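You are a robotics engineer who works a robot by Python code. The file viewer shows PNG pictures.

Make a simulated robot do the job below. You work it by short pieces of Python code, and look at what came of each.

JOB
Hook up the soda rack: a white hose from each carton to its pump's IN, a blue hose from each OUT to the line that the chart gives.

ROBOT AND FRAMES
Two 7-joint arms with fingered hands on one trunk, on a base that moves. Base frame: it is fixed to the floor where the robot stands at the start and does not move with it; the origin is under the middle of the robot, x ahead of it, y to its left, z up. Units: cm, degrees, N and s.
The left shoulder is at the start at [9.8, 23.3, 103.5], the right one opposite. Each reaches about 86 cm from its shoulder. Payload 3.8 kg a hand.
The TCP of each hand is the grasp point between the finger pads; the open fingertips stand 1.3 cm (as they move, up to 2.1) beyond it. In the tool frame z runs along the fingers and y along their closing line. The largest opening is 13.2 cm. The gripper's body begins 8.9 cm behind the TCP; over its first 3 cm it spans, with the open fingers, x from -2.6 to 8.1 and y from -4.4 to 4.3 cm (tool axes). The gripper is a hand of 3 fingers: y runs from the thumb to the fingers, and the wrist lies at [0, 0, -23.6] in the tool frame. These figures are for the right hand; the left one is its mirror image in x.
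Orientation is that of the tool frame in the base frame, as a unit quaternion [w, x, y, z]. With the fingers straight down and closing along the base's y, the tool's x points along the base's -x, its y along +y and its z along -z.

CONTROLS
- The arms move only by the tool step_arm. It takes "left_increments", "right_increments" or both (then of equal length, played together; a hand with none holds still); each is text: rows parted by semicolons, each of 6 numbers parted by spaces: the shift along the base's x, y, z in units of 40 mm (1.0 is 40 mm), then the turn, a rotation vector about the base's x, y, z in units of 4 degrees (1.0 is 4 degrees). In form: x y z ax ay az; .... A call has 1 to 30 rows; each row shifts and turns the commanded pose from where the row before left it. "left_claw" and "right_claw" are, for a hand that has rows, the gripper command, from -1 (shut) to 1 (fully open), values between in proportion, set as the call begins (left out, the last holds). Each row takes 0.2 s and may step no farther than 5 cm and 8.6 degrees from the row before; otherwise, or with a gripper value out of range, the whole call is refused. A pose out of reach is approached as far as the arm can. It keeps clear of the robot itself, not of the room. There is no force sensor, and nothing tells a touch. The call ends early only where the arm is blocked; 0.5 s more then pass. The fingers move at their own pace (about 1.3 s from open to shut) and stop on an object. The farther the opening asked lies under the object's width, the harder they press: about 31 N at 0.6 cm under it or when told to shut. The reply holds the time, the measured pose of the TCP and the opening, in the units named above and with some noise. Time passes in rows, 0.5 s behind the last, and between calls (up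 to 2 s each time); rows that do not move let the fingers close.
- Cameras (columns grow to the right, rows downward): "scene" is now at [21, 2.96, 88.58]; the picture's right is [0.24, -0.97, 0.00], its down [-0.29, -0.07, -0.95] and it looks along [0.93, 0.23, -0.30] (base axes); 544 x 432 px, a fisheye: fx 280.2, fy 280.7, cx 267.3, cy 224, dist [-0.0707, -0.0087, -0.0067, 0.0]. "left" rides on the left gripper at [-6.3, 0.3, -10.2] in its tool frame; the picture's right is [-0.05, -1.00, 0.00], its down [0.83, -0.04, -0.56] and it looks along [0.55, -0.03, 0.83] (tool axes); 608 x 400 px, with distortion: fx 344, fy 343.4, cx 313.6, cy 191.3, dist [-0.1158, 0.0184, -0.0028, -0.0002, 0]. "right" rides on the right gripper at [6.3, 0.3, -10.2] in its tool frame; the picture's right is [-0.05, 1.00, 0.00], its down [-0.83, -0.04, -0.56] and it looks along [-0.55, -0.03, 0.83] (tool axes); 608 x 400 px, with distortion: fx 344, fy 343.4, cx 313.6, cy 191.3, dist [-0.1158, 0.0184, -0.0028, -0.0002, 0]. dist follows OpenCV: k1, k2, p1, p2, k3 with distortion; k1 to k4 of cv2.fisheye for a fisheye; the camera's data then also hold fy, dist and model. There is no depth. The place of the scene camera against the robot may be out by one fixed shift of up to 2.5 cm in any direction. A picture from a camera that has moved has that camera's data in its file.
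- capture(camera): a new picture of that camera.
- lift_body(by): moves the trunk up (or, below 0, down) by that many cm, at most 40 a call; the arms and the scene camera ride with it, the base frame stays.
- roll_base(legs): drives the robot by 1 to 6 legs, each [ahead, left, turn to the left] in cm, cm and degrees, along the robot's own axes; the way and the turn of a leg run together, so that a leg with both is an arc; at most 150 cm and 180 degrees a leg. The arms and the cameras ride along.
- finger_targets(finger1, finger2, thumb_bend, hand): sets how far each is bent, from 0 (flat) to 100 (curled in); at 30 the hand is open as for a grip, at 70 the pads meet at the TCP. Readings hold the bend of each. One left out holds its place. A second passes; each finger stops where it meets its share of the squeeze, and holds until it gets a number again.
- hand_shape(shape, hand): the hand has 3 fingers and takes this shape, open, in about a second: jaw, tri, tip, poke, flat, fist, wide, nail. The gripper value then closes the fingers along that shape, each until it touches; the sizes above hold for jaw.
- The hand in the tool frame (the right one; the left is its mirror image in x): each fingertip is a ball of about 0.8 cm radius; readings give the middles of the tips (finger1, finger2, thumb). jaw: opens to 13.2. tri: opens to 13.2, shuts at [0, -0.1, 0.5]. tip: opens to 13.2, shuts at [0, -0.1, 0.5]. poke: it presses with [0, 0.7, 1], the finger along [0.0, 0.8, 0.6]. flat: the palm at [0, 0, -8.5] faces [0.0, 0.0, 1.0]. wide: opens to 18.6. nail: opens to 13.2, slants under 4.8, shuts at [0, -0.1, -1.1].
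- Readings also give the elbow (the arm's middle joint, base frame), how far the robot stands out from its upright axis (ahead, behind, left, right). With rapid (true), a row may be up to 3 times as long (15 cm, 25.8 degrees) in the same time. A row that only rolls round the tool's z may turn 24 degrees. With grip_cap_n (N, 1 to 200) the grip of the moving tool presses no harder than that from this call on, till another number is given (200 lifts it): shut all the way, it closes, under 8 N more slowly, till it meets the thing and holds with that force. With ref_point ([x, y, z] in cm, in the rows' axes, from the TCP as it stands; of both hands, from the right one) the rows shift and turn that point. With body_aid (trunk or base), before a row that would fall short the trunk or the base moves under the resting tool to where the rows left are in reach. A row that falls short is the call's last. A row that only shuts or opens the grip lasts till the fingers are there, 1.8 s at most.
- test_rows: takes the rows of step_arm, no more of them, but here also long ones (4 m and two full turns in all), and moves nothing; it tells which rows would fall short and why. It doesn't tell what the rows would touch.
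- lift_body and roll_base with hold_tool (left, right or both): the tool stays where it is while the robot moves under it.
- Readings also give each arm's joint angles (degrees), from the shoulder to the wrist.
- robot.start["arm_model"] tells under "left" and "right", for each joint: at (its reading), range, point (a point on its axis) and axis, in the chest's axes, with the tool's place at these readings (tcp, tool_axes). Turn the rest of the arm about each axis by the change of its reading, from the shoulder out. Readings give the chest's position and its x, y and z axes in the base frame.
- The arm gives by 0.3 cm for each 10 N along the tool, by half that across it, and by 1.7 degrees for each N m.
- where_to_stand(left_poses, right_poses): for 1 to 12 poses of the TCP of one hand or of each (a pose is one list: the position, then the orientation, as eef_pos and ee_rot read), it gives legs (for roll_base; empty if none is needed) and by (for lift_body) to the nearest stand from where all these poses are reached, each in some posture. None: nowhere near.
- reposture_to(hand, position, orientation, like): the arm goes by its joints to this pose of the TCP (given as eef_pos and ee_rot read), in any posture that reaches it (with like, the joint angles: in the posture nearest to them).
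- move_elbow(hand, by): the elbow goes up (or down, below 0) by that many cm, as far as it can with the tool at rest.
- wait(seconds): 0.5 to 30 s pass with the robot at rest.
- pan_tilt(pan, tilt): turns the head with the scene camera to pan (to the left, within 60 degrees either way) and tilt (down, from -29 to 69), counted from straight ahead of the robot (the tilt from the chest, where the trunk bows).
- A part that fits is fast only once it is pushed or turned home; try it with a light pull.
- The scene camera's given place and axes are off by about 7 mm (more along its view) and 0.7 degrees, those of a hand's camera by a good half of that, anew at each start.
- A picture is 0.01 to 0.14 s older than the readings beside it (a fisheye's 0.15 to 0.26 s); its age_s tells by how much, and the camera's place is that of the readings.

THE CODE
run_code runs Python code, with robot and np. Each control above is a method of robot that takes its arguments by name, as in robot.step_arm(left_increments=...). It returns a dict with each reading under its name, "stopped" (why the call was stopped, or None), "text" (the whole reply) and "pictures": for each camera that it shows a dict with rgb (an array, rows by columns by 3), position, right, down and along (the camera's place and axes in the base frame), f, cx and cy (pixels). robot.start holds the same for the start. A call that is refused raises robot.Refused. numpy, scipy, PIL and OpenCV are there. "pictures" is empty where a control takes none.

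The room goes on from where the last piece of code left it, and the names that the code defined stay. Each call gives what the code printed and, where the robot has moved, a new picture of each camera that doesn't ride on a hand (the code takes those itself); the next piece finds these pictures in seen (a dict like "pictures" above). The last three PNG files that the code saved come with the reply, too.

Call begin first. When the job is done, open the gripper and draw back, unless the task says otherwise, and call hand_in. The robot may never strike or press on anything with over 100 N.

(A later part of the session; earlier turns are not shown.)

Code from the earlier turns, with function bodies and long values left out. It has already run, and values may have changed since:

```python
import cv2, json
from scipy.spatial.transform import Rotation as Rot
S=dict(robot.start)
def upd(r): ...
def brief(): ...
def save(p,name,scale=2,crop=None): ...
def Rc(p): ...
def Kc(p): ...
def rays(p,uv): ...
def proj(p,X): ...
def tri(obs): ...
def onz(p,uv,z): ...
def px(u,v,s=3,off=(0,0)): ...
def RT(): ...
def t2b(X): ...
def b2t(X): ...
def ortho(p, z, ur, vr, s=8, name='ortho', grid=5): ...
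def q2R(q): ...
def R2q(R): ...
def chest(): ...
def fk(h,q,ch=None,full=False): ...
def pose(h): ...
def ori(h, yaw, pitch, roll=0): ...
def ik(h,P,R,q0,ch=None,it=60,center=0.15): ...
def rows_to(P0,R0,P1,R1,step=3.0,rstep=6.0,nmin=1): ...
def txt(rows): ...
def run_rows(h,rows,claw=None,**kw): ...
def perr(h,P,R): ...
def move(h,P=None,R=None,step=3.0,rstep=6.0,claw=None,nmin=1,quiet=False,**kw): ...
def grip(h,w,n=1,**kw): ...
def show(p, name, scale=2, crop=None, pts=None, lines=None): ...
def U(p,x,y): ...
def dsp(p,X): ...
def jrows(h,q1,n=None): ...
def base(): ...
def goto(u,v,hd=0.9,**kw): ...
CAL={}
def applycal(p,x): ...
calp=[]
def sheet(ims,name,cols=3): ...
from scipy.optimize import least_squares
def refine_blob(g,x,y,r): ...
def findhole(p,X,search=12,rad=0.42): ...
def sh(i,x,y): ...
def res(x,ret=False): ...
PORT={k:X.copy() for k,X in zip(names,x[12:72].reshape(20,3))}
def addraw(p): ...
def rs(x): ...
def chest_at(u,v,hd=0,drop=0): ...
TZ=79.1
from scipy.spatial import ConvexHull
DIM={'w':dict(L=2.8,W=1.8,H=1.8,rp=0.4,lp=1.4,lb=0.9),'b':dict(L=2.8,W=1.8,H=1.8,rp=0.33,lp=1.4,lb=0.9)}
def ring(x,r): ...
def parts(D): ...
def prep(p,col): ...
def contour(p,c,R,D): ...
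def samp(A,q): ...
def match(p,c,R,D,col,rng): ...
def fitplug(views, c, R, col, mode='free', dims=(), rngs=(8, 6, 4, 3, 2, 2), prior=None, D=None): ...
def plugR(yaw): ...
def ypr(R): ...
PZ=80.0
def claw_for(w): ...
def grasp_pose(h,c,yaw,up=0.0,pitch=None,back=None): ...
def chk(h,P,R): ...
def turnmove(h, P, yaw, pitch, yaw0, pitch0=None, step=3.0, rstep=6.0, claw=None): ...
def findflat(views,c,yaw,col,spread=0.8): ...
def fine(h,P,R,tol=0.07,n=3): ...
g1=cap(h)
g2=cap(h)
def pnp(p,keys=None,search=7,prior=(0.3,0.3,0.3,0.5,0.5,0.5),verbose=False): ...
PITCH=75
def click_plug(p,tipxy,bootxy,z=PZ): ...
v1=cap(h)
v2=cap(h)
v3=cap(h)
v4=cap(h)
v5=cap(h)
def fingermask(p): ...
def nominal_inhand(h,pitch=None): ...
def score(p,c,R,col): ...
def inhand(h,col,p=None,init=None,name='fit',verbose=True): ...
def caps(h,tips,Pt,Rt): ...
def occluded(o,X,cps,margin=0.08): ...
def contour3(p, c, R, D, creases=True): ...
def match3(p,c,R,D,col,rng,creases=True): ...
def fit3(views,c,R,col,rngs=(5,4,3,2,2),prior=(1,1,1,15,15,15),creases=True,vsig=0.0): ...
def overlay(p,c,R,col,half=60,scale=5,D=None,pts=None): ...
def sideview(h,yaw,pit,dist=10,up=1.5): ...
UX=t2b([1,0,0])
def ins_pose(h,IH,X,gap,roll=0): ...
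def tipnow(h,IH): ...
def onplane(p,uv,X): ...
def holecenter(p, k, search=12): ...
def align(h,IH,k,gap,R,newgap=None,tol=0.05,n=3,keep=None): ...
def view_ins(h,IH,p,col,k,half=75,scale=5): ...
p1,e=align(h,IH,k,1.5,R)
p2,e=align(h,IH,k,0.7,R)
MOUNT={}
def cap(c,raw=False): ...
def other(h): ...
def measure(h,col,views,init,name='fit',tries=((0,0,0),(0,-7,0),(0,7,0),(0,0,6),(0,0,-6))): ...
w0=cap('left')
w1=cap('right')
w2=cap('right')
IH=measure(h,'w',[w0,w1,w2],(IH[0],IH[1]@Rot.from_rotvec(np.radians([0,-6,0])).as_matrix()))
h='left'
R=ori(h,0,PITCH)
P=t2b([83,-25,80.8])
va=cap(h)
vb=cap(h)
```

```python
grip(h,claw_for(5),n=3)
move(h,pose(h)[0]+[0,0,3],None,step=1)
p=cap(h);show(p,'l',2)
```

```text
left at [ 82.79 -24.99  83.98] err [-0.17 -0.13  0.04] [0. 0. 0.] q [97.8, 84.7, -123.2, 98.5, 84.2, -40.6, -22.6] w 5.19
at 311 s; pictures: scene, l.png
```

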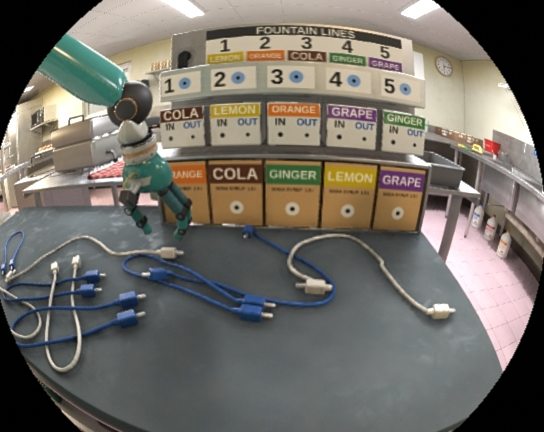

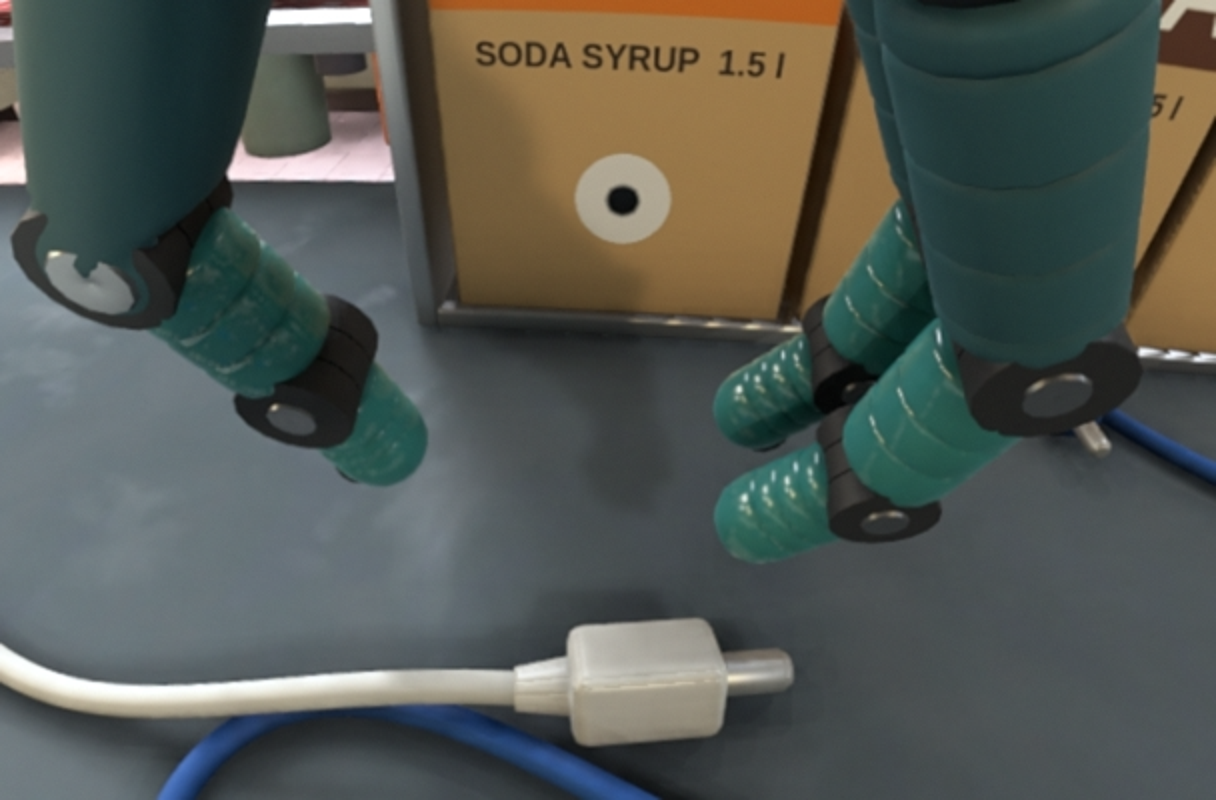

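```python
def hand_yaw(h):
    R=pose(h)[1];d=b2t(np.cross([0,0,1],R[:,1]));return None
YAW={'left':0,'right':0};PIT={'left':75,'right':70}
def go(h,P,yaw,pitch,step=3.0,rstep=6.0,claw=None,roll=0,quiet=False):
    # like move, but turns through the yaw values from the last known one
    P0,R0=pose(h);y0=YAW[h];p0=PIT[h];P=np.array(P,float)
    n=int(max(1,np.ceil(abs(yaw-y0)/30)));rows=[];Pa,Ra=P0,R0
    for i in range(1,n+1):
        f=i/n;Pb=P0+(P-P0)*f;Rb=ori(h,y0+(yaw-y0)*f,p0+(pitch-p0)*f,roll*f)
        rows+=rows_to(Pa,Ra,Pb,Rb,step,rstep);Pa,Ra=Pb,Rb
    r=run_rows(h,rows,claw);e,a=perr(h,P,Rb);YAW[h]=yaw;PIT[h]=pitch
    bad=np.linalg.norm(e)>0.6 or np.linalg.norm(a)>2
    if not quiet or bad: print(h,'at',b2t(pose(h)[0]),'err',e,'q',S[h+'_joint angles'])
    if bad: raise RuntimeError('fell short')
    return r
def near(a,ref): return (a-ref+180)%360-180+ref
def hover(h,c,yaw,col,w=6.0,hs=(6,3)):
    vs=[]
    for i,up in enumerate(hs):
        P,R=grasp_pose(h,c,yaw,up)
        q,e,m=chk(h,P,R)
        if e>0.3: print('reach?',q,e,m)
        go(h,P,yaw,PITCH,claw=claw_for(w),quiet=True);upd(robot.wait(seconds=0.5));vs.append(cap(h))
    c,Rp=findflat(vs,c,yaw,col)
    sheet([overlay(p,c,Rp,col,90,4) for p in vs],'fit',2)
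    return c,Rp,near(ypr(Rp)[0],yaw)
def exact(h,P,R,tol=0.06,n=3):
    for i in range(n+1):
        p=cap(h);e,a=perr(h,P,R)
        if (np.linalg.norm(e)<tol and np.linalg.norm(a)<0.7) or i==n: break
        move(h,P,R,quiet=True)
    return p,e
def pick(h,c,yaw,col,fwd=0.0,side=0.0,w=2.8,back=None,dz=0.0,lift=3.0,pitch=None):
    pitch=pitch or PITCH
    c=np.array(c);c[2]=PZ+dz+0.03
    P,R=grasp_pose(h,c,yaw,0,pitch,back);ax=plugR(yaw)
    o=fwd*ax[:,0]+side*ax[:,1]
    go(h,P+o+[0,0,2.3],yaw,pitch,claw=claw_for(w),quiet=True);grip(h,claw_for(w),n=2);cap(h)
    move(h,P+o,R,step=0.7,quiet=True)
    if np.linalg.norm(o)>0: cap(h);move(h,P,R,step=0.5,quiet=True)
    va,e=exact(h,P,R,0.1,2);print('pre-grasp err',e,S[h+'_fingertips'])
    grip(h,-1,grip_cap_n=200);grip(h,-1,n=4)
    vb=cap(h);print('closed',S[h+'_fingertips'],S[h+'_gripper_width'])
    if lift: move(h,pose(h)[0]+[0,0,lift],None,step=1,quiet=True)
    vc=cap(h);print('lifted',S[h+'_fingertips'])
    x0=190 if h=='left' else 185
    sheet([show(p,None,3,(x0,110,x0+200,310)) for p in(va,vb,vc)],'pick',3)
    return va,vb,vc
c,yaw=click_plug(p,(792,670),(515,690))
c,Rp,yaw=hover(h,c,yaw,'w')
```

```text
click [ 80.43 -26.63  80.  ] -81.8 len 5.28
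plug [ 80.46 -26.68  79.89] [-81.32  -0.7  -17.88] score 0.81 res 0.50
at 316 s; pictures: scene, fit.png
```

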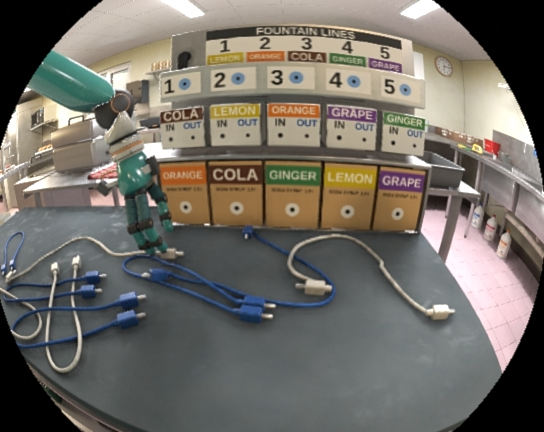

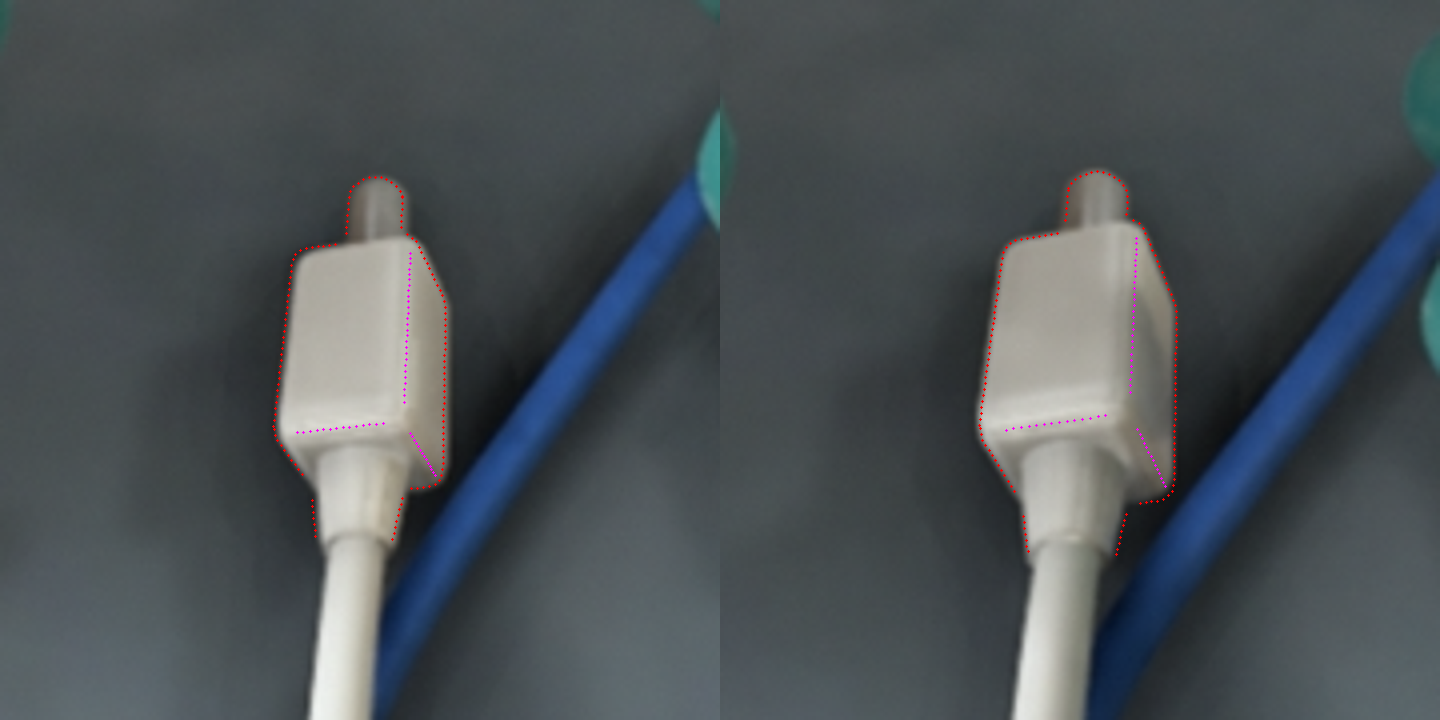

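```python
va,vb,vc=pick(h,c,yaw,'w',fwd=3.2,w=2.9,back=0.62)
```

```text
pre-grasp err [0.07 0.07 0.09] [[-1.16, 2.45, 0.58], [1.2, 2.3, 0.47], [0.08, -2.5, 0.37]]
closed [[-1.12, 1.38, 0.43], [1.23, 1.41, 0.51], [0.0, -1.25, 0.25]] 1.38
lifted [[-1.12, 1.38, 0.43], [1.23, 1.41, 0.51], [0.0, -1.25, 0.25]]
at 325 s; pictures: scene, pick.png
```

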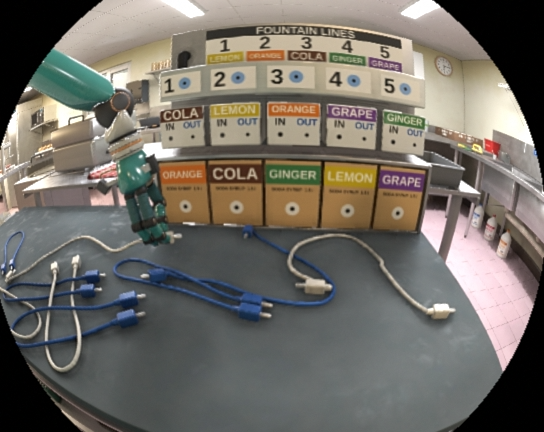

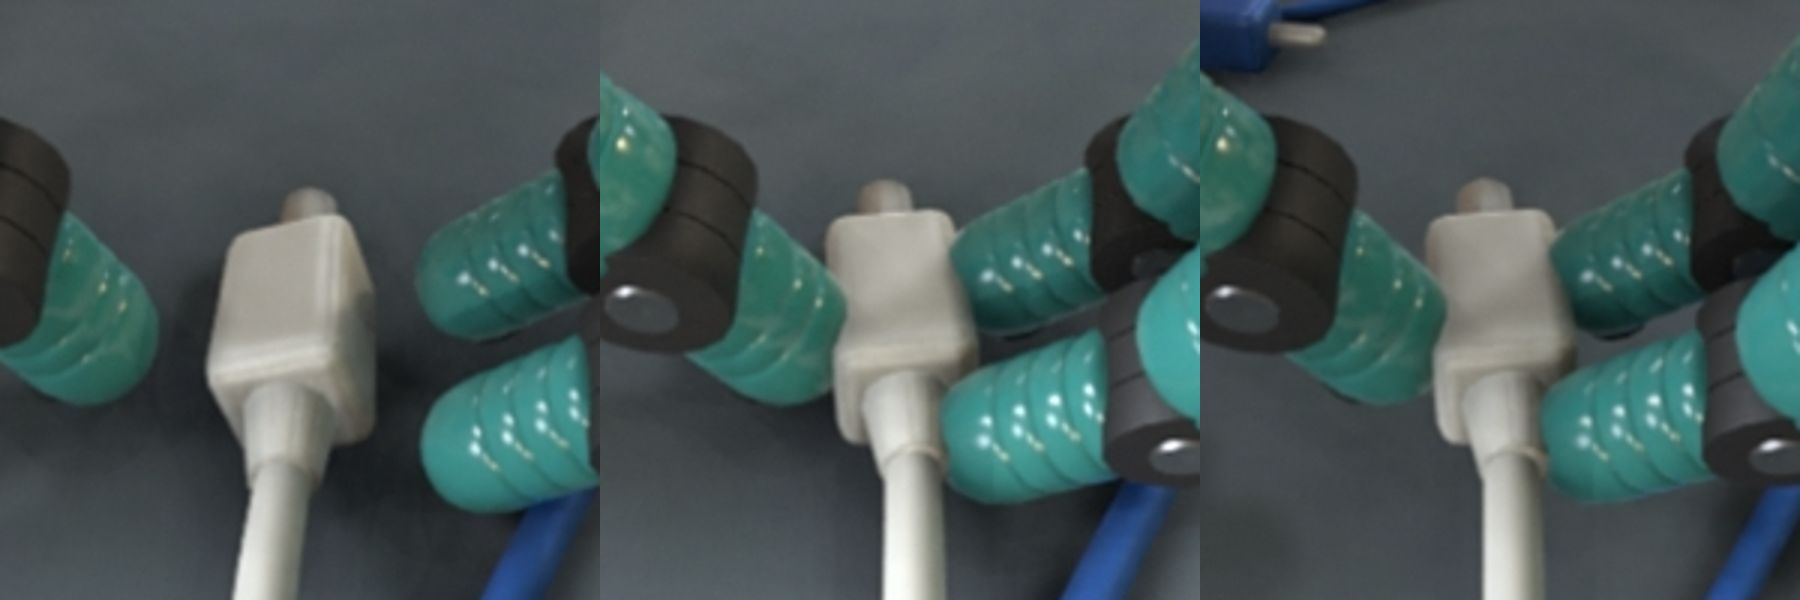

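```python
YAW['right']=0;PIT['right']=70
def side_measure(h,col,X,hy,cams,init=None,park=None):
    o=other(h);s=1 if h=='left' else -1
    go(h,t2b(X),hy,PITCH,step=2,quiet=True)
    views=[]
    for i,(yaw,pit,dist,up) in enumerate(cams):
        P,R=sideview(h,yaw,pit,dist,up);q,e,m=chk(o,P,R)
        if e>0.2: print('reach',q,e,m)
        if i==0: go(o,P-8*plugR(yaw)[:,0]+[0,0,3],yaw,pit,claw=1,quiet=True)
        go(o,P,yaw,pit,quiet=True);upd(robot.wait(seconds=0.5));views.append(cap(o))
    views=[cap(h)]+views
    go(o,pose(o)[0]-9*plugR(yaw)[:,0]+[0,0,4],yaw-10*s,pit,quiet=True)
    if init is None:
        ct,Rn=nominal_inhand(h);init=(ct+np.array([0.1*s,-0.1,0]),Rn@Rot.from_rotvec(np.radians([0,0,7*s])).as_matrix())
    return measure(h,col,views,init),views
IH,views=side_measure('left','w',(76,-34,92),-35,[(68,48,10,2),(78,60,9,3)])
```

```text
reach [  99.  -11.  -54.   19.   94.  -75. -153.] 2.1 12
right at [ 75.03 -43.99  95.08] err [-0.49 -0.26 -0.36] q [101.5, -14.1, -52.7, 9.6, 99.0, -72.6, -158.3]
Traceback (most recent call last):
  File "code57", line 17, in <module>
    IH,views=side_measure('left','w',(76,-34,92),-35,[(68,48,10,2),(78,60,9,3)])
             ~~~~~~~~~~~~^^^^^^^^^^^^^^^^^^^^^^^^^^^^^^^^^^^^^^^^^^^^^^^^^^^^^^^
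  File "code57", line 11, in side_measure
    go(o,P,yaw,pit,quiet=True);upd(robot.wait(seconds=0.5));views.append(cap(o))
    ~~^^^^^^^^^^^^^^^^^^^^^^^^
  File "code55", line 15, in go
    if bad: raise RuntimeError('fell short')
            ^^^^^^^^^^^^^^^^^^^^^^^^^^^^^^^^
RuntimeError: fell short
at 334 s; pictures: scene
```

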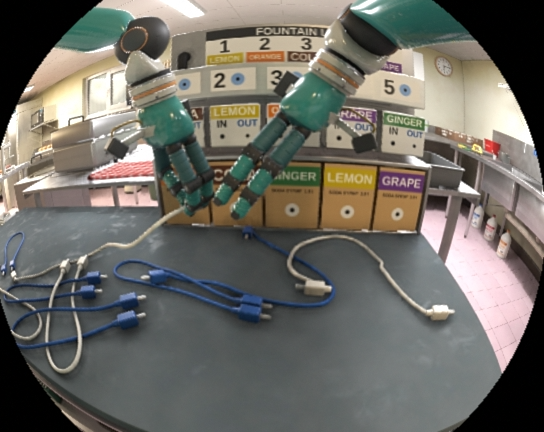

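```python
go('right',pose('right')[0]+t2b([-6,-9,3]),70,55)
IH,views=side_measure('left','w',(73,-37,92),-35,[(64,48,10,2),(72,60,9,3)])
```

```text
right at [ 68.94 -52.91  98.21] err [-0.09  0.08  0.13] q [84.9, 17.8, -55.5, 69.0, 92.6, -72.3, -127.8]
  sc 0.74 c [0.58 0.06 0.82] tip [ 3.26 -0.31  1.52] ypr [ 7.59 -0.2  -2.9 ] off 0.04
  sc 0.73 c [0.58 0.06 0.82] tip [ 3.26 -0.31  1.52] ypr [ 7.56 -0.23 -2.72] off 0.04
  sc 0.73 c [0.58 0.06 0.82] tip [ 3.26 -0.32  1.53] ypr [ 7.66 -0.13 -2.52] off 0.04
at 343 s; pictures: scene, fit.png
```

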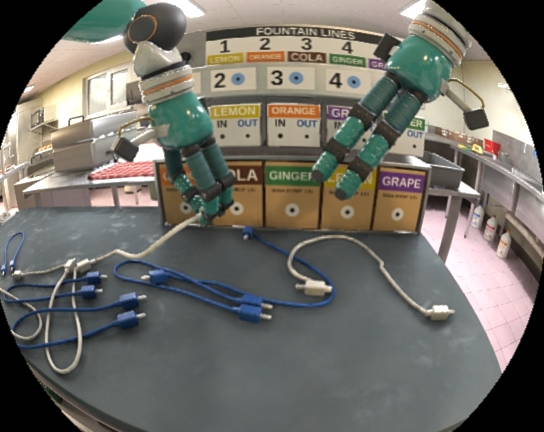

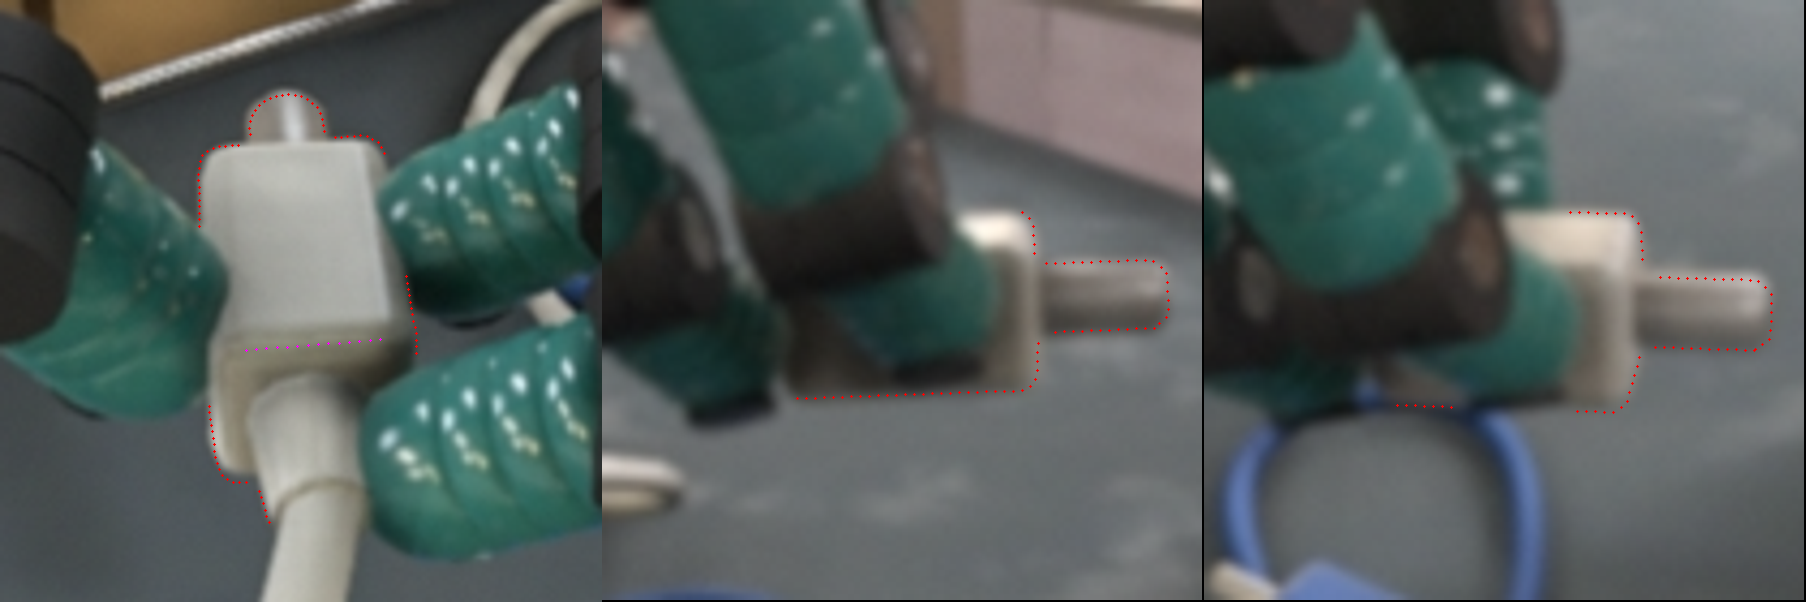

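```python
go('right',t2b([48,-76,104]),0,70,claw=0,quiet=True)
h='left';k='C1';P,R=ins_pose(h,IH,PORT[k],1.4)
go(h,P-4*UX+[0,0,1],-7.6,PITCH,step=2);move(h,P,R,step=1.2,quiet=True)
p1,e=align(h,IH,k,1.4,R)
move(h,pose(h)[0]+0.9*UX,R,quiet=True)
p2=cap(h);print(b2t(tipnow(h,IH)-PORT[k]))
sheet([view_ins(h,IH,p,'w',k,90,4.5) for p in(p1,p2)],'fit',2)
```

```text
left at [ 84.2  -25.42  85.33] err [-0.17  0.03 -0.17] q [96.0, 84.8, -119.0, 94.9, 90.0, -42.0, -37.4]
  gap 1.39  dv -0.06 dz 0.21 | hole off [ 0.08 -0.01] r 0.46 con 86 res 0.009
  gap 1.42  dv -0.00 dz -0.02 | hole off [ 0.1  -0.17] r 0.46 con 84 res 0.006
[-0.61 -0.06 -0.05]
at 350 s; pictures: scene, fit.png
```

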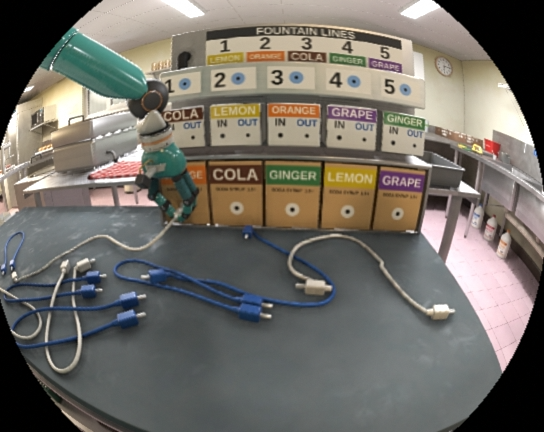

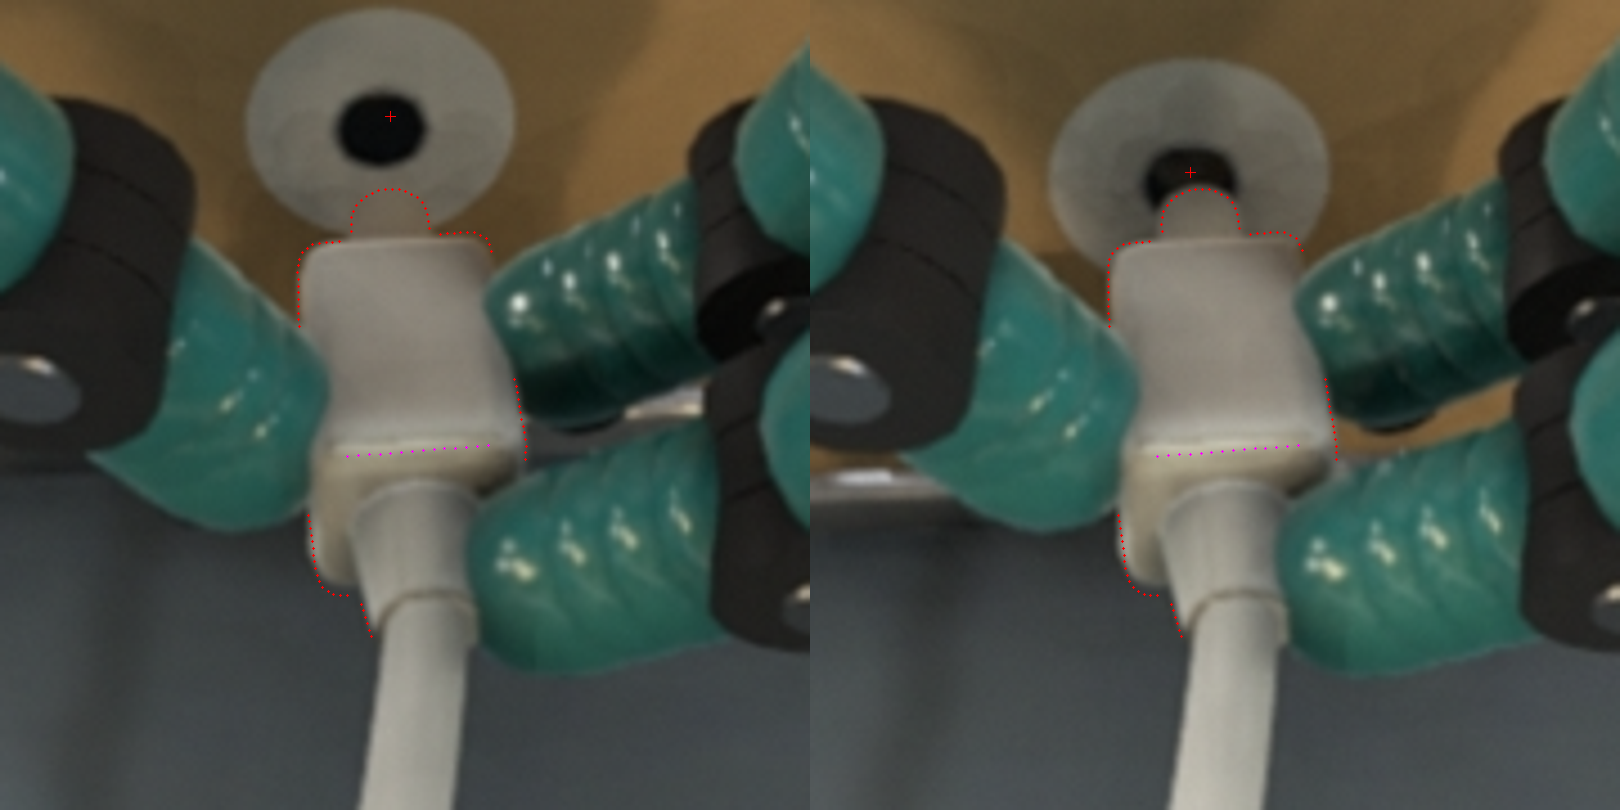

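```python
HR={'C':0.46,'I':0.46,'O':0.385,'L':0.385}
def holecenter(p,k,IH=None,col='w',guess=None):
    X=PORT[k];s=40;n=int(1.3*s);g=(np.arange(-n,n+1))/s
    vv,zz=np.meshgrid(-g,-g);W=X+np.outer(vv.ravel(),t2b([0,1,0]))+np.outer(zz.ravel(),[0,0,1])
    uv=proj(p,W).reshape(2*n+1,2*n+1,2);im=samp(p['rgb'].astype(np.float32),uv);gr=im[...,1:].mean(2)
    m=np.zeros(p['rgb'].shape[:2],np.uint8)
    if IH is not None:
        Pt,Rt=p['tool']
        for Q in parts(DIM[col])[:2]:
            q=proj(p,(Q@IH[1].T+IH[0])@Rt.T+Pt);cv2.fillConvexPoly(m,np.round(q[ConvexHull(q).vertices]).astype(np.int32),1)
        m=cv2.dilate(m,np.ones((5,5),np.uint8))
    vis=samp((1-m).astype(np.float32),uv)>0.9
    r=HR[k[0]]*s;an=np.radians(np.arange(0,360,8));cs=np.c_[np.cos(an),np.sin(an)]
    gs=cv2.GaussianBlur(gr,(0,0),1.0);lg=np.log(gs+12)
    cand=np.array([(x,y) for x in np.arange(-22,22.1,1.0) for y in np.arange(-22,22.1,1.0)])+n
    Qi=cand[:,None]+cs[None]*(r-3.5);Qo=cand[:,None]+cs[None]*(r+3.5);vf=vis.astype(np.float32)
    ok=(samp(vf,Qi)>.9)&(samp(vf,Qo)>.9);d=(samp(lg,Qo)-samp(lg,Qi))
    sc=(d*ok).sum(1)/(ok.sum(1)+6);cx,cy=cand[sc.argmax()];con=sc.max()*100
    for it in range(2):
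        rs=np.arange(r-6,r+6.1,0.5);Q=np.stack([cx+np.outer(cs[:,0],rs),cy+np.outer(cs[:,1],rs)],2)
        v=samp(gs,Q);gd=np.gradient(cv2.GaussianBlur(v,(9,1),1.5),axis=1);j=gd.argmax(1)
        E=Q[np.arange(len(an)),j];ok=(samp(vf,Q)[:,4:-4].min(1)>.9)&(gd.max(1)>0.5)
        if ok.sum()<6: return X+t2b([0,-(cx-n)/s,-(cy-n)/s]),0,0,9
        E=E[ok];so=least_squares(lambda a:np.r_[np.hypot(E[:,0]-a[0],E[:,1]-a[1])-a[2],(a[2]-r)*1.0],[cx,cy,r],loss='soft_l1',f_scale=0.7);cx,cy,rr=so.x
    return X+t2b([0,-(cx-n)/s,-(cy-n)/s]),rr/s,float(con),int(ok.sum())
def align(h,IH,k,gap,R,col='w',tol=0.05,n=3,bias=(0,0)):
    for i in range(n+1):
        p=cap(h);X,rr,con,npt=holecenter(p,k,IH,col);X=X+t2b([0,bias[0],bias[1]])
        # depth from the mean of the two pose sources
        du=0.5*(p['read'][0]-p['tool'][0])@UX
        e=b2t(tipnow(h,IH)-X);e[0]+=du;e[2]-=du*0.55
        print('  gap %.2f  dv %.2f dz %.2f | hole off'%(-e[0],e[1],e[2]),b2t(X-PORT[k])[1:],'r %.2f con %.0f n %d'%(rr,con,npt))
        if (np.hypot(e[1],e[2])<tol and abs(e[0]+gap)<0.25) or i==n or con<20: break
        run_rows(h,[np.r_[t2b([-gap-e[0] if abs(e[0]+gap)>0.15 else 0,-e[1],-e[2]])/4,0,0,0]])
    return p,e
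def push(h,d,n=1):
    run_rows(h,[np.r_[t2b(d)/4/n,0,0,0]]*n)
p1,e=align(h,IH,k,0.6,R)
ims=[view_ins(h,IH,p1,'w',k,70,4)]
for d in (0.45,0.35,0.3):
    push(h,[d,0,0]);p=cap(h);print(b2t(tipnow(h,IH)-PORT[k]),b2t(p['read'][0]-p['tool'][0]))
    ims.append(view_ins(h,IH,p,'w',k,70,4))
sheet(ims,'fit',2)
```

```text
gap 0.61  dv -0.06 dz 0.10 | hole off [ 0.01 -0.15] r 0.47 con 82 n 22
  gap 0.48  dv 0.05 dz -0.10 | hole off [ 0.02 -0.04] r 0.46 con 82 n 25
  gap 0.39  dv -0.03 dz -0.06 | hole off [-0. -0.] r 0.45 con 80 n 22
  gap 0.65  dv 0.04 dz 0.09 | hole off [ 0.14 -0.  ] r 0.46 con 85 n 23
[-0.23 -0.04  0.09] [ 0.08  0.05 -0.07]
[0.13 0.18 0.09] [-0.03 -0.08 -0.07]
[ 0.25  0.08 -0.  ] [ 0.08 -0.07 -0.04]
at 353 s; pictures: scene, fit.png
```

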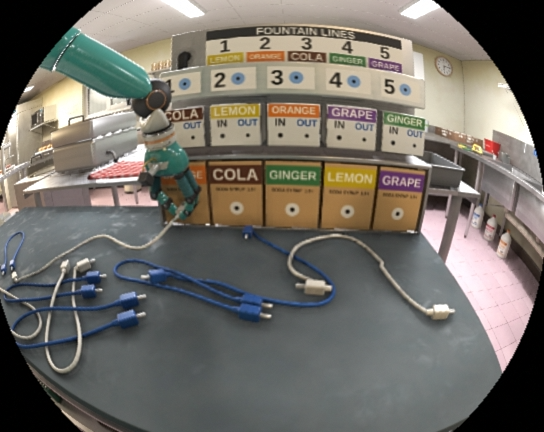

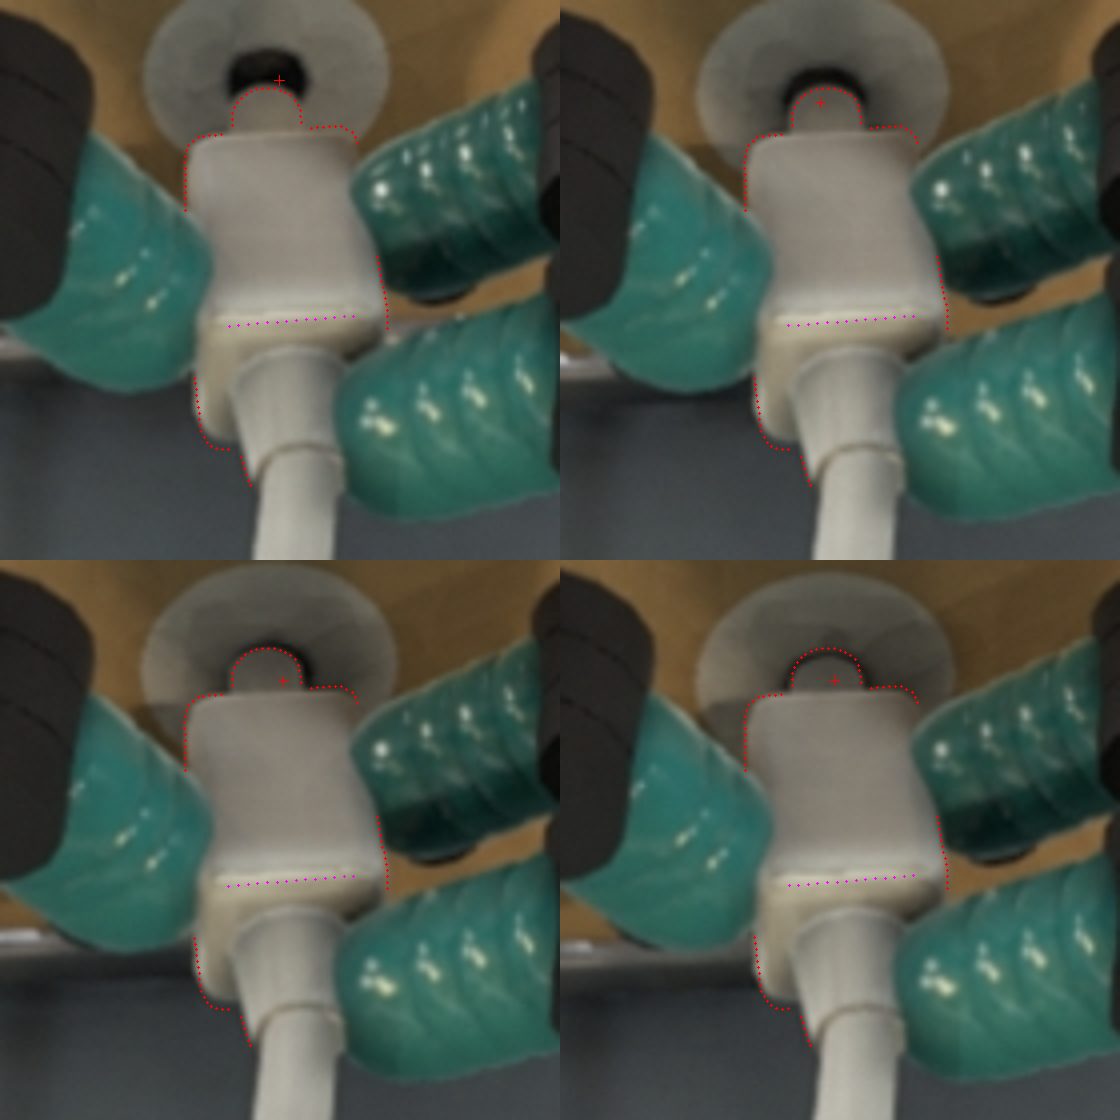

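```python
def depth(h,IH,k):
    p=cap(h);e=b2t(tipnow(h,IH)-PORT[k]+0.5*(p['read'][0]-p['tool'][0]));return p,e
ims=[]
for d in (0.35,0.35,0.3,0.25):
    push(h,[d,0,0]);p,e=depth(h,IH,k);print(e,S[h+'_fingertips'],S['stopped'])
    ims.append(view_ins(h,IH,p,'w',k,70,4))
sheet(ims,'fit',2)
```

```text
[0.53 0.03 0.02] [[-1.22, 1.31, 0.41], [1.23, 1.41, 0.51], [-0.05, -1.22, 0.15]] None
[ 0.79  0.07 -0.05] [[-1.22, 1.31, 0.41], [1.23, 1.41, 0.51], [-0.05, -1.22, 0.15]] None
[ 0.86 -0.08 -0.06] [[-1.19, 1.34, 0.45], [1.23, 1.41, 0.51], [-0.05, -1.22, 0.15]] None
[ 1.18  0.08 -0.03] [[-1.24, 1.27, 0.42], [1.23, 1.41, 0.51], [-0.05, -1.22, 0.15]] None
at 355 s; pictures: scene, fit.png
```

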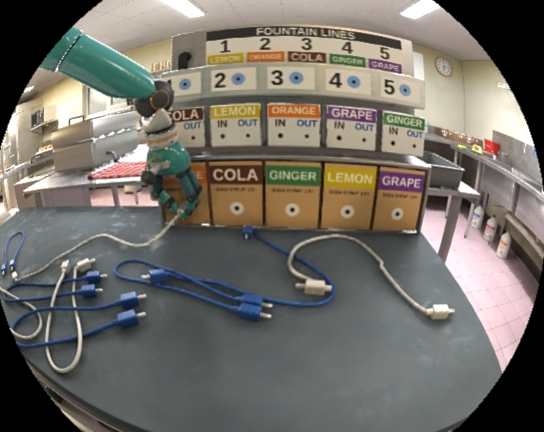

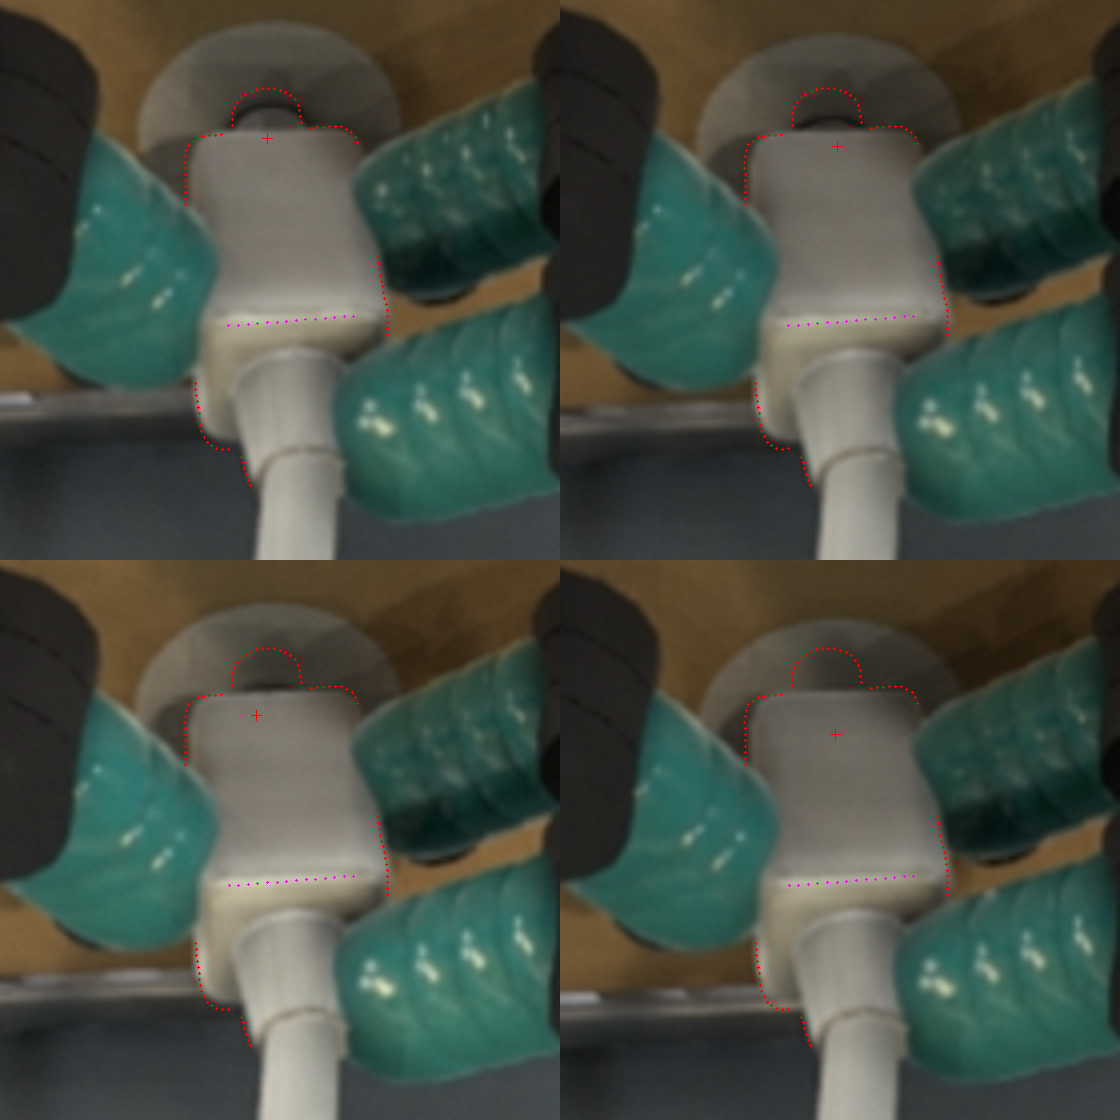

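```python
def panel_shift(p0,p1,k):
    # image shift (px) of the panel between two pictures, seen above the plug, turned into cm of advance
    uv=proj(p0,PORT[k]+[0,0,2.2])[0];x,y=int(uv[0]),int(uv[1])
    def g(p):
        a=np.log(cv2.GaussianBlur(p['rgb'].astype(np.float32),(0,0),1.0)+8)
        return a[...,2]-a[...,0]
    a,b=g(p0),g(p1)
    T=a[max(y-22,0):y+30,x-30:x+30];W=b[max(y-22,0)-12:y+42,x-36:x+36]
    m=cv2.matchTemplate(W,T,cv2.TM_CCOEFF_NORMED);m=cv2.resize(m,None,fx=8,fy=8,interpolation=cv2.INTER_CUBIC)
    j,i=np.unravel_index(m.argmax(),m.shape);d=np.array([(i+.5)/8-.5-6,(j+.5)/8-.5-12])
    X=PORT[k]+[0,0,1.4];s=proj(p0,X-0.1*UX)[0]-proj(p0,X)[0]
    return round(float(d@s/(s@s)*0.1),2)
pp0=p;ims=[]
for d in (0.2,0.2):
    push(h,[d,0,0]);p,e=depth(h,IH,k);print(e,'adv',panel_shift(pp0,p,k),S[h+'_fingertips'],S['stopped']);pp0=p
    ims.append(view_ins(h,IH,p,'w',k,70,5))
sheet(ims,'fit',2)
```

```text
[1.37 0.03 0.04] adv 0.17 [[-1.24, 1.27, 0.42], [1.23, 1.41, 0.51], [-0.05, -1.22, 0.15]] None
[ 1.36 -0.02  0.03] adv 0.02 [[-1.24, 1.27, 0.42], [1.23, 1.41, 0.51], [-0.05, -1.22, 0.15]] None
at 356 s; pictures: scene, fit.png
```

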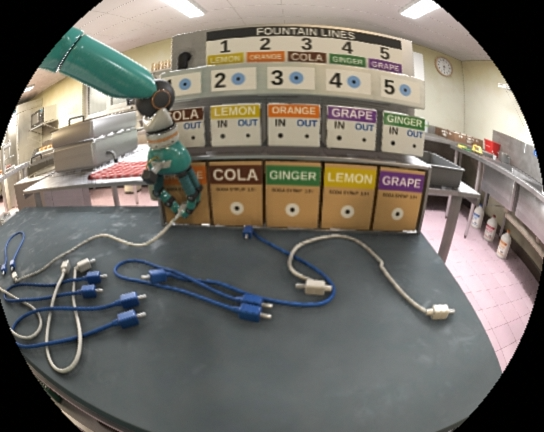

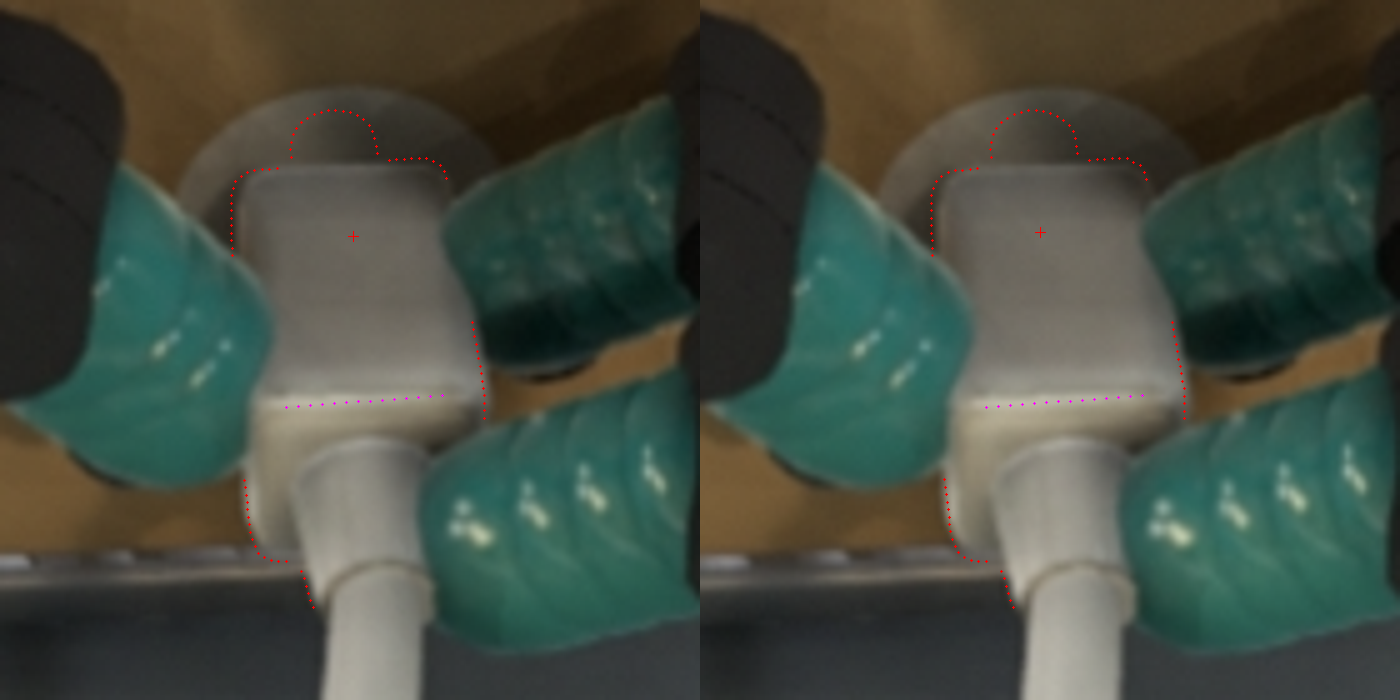

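```python
for d in (0.1,-0.4,-0.3,-0.2,-0.15,0.25):
    push(h,[d,0,0]);p,e=depth(h,IH,k);print(d,e,'adv',panel_shift(pp0,p,k),S[h+'_fingertips']);pp0=p
grip(h,claw_for(2.8),n=3);print(S[h+'_fingertips'])
pa=cap(h)
P,R=pose(h);move(h,P-0.6*UX+[0,0,3.5],R,step=1)
pb=cap(h)
go(h,t2b([84,-16,88]),-50,65,claw=claw_for(8))
go(h,t2b([87,-18.5,86.5]),-65,60);upd(robot.wait(seconds=0.5))
pc=cap(h)
def seated(k,d=0): return PORT[k]-(1.375+d)*UX,plugR(0)
sheet([overlay(p,*seated(k),'w',70,4.3) for p in(pa,pb,pc)],'fit',3)
```

```text
0.1 [ 1.37 -0.02  0.03] adv 0.01 [[-1.24, 1.27, 0.42], [1.23, 1.41, 0.51], [-0.05, -1.22, 0.15]]
-0.4 [ 1.35 -0.01  0.06] adv 0.01 [[-1.24, 1.27, 0.42], [1.23, 1.41, 0.51], [-0.05, -1.22, 0.15]]
-0.3 [1.29 0.05 0.01] adv 0.01 [[-1.24, 1.27, 0.42], [1.23, 1.41, 0.51], [-0.05, -1.22, 0.15]]
-0.2 [1.34 0.01 0.04] adv 0.02 [[-1.24, 1.27, 0.42], [1.14, 1.41, 0.61], [-0.05, -1.21, 0.27]]
-0.15 [ 1.32 -0.    0.05] adv -0.02 [[-1.24, 1.27, 0.42], [1.14, 1.41, 0.61], [-0.05, -1.21, 0.27]]
0.25 [ 1.34 -0.    0.04] adv 0.01 [[-1.24, 1.27, 0.42], [1.14, 1.41, 0.61], [-0.05, -1.21, 0.27]]
[[-1.19, 2.24, 0.46], [1.2, 2.33, 0.53], [-0.12, -2.48, 0.51]]
left at [ 90.58 -25.38  88.05] err [0.08 0.04 0.08] [-0.05 -0.24 -0.17] q [95.5, 79.4, -116.0, 78.8, 102.7, -45.7, -52.1] w 2.9
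left at [ 84.05 -16.01  88.05] err [ 0.05 -0.01  0.05] q [79.2, 102.8, -106.2, 90.4, 127.5, -33.1, -128.1]
left at [ 86.93 -18.47  86.52] err [-0.07  0.03  0.02] q [69.7, 94.1, -98.0, 75.5, 148.8, -39.9, -160.9]
at 366 s; pictures: scene, fit.png
```

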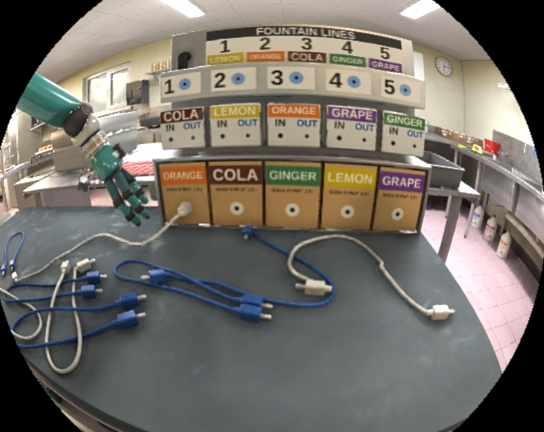

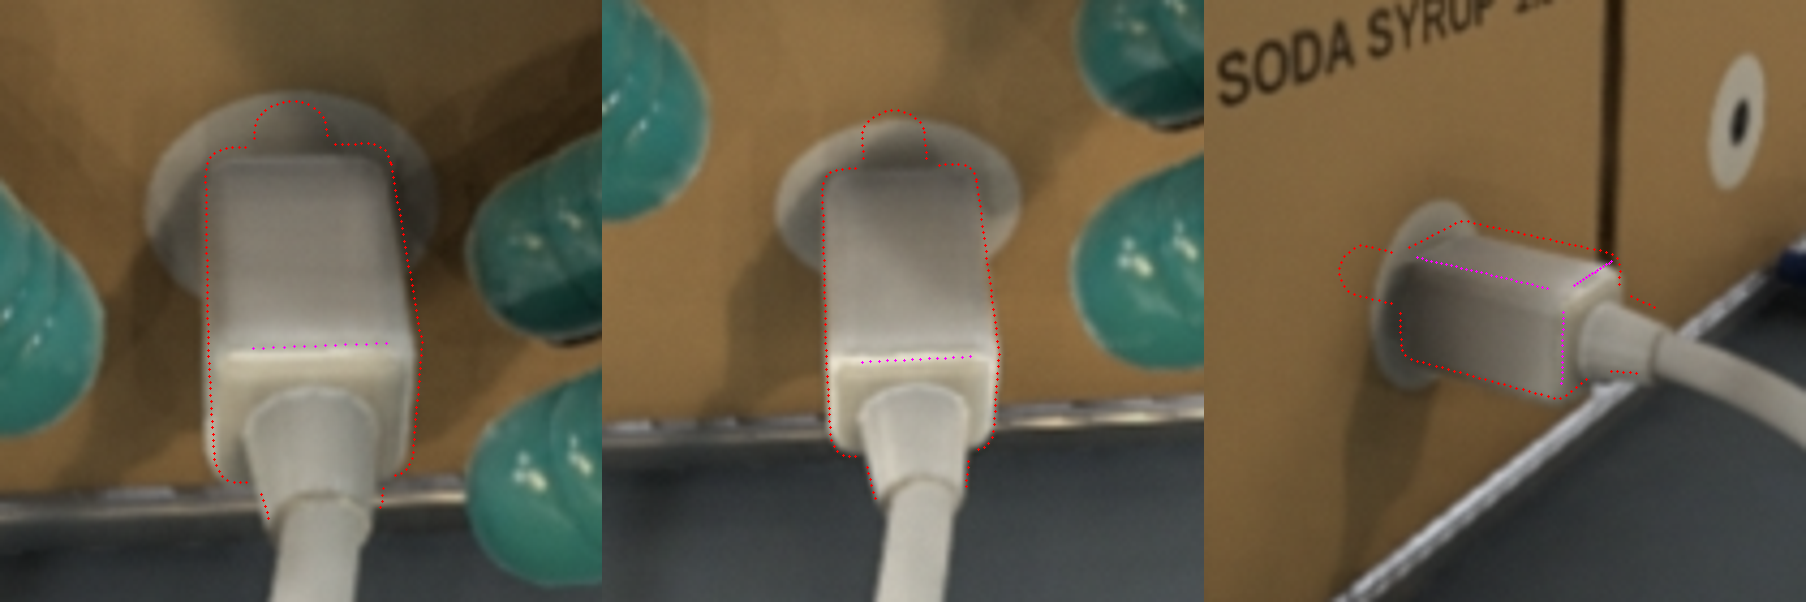

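```python
go(h,t2b([80,-20,96]),-40,70)
go(h,t2b([68,-34,96]),-20,90,claw=1)
p=cap(h);show(p,'l',2);ortho(p,TZ+0.7,(55,95),(-60,-10),24);
```

```text
left at [ 79.97 -20.14  96.08] err [-0.03 -0.14  0.08] q [89.1, 110.3, -98.2, 107.7, 101.5, -49.4, -87.6]
left at [ 68.1  -34.05  96.11] err [ 0.1  -0.05  0.11] q [93.9, 89.7, -89.9, 120.6, 98.0, -74.4, -31.2]
at 369 s; pictures: scene, l.png, ortho.png
```

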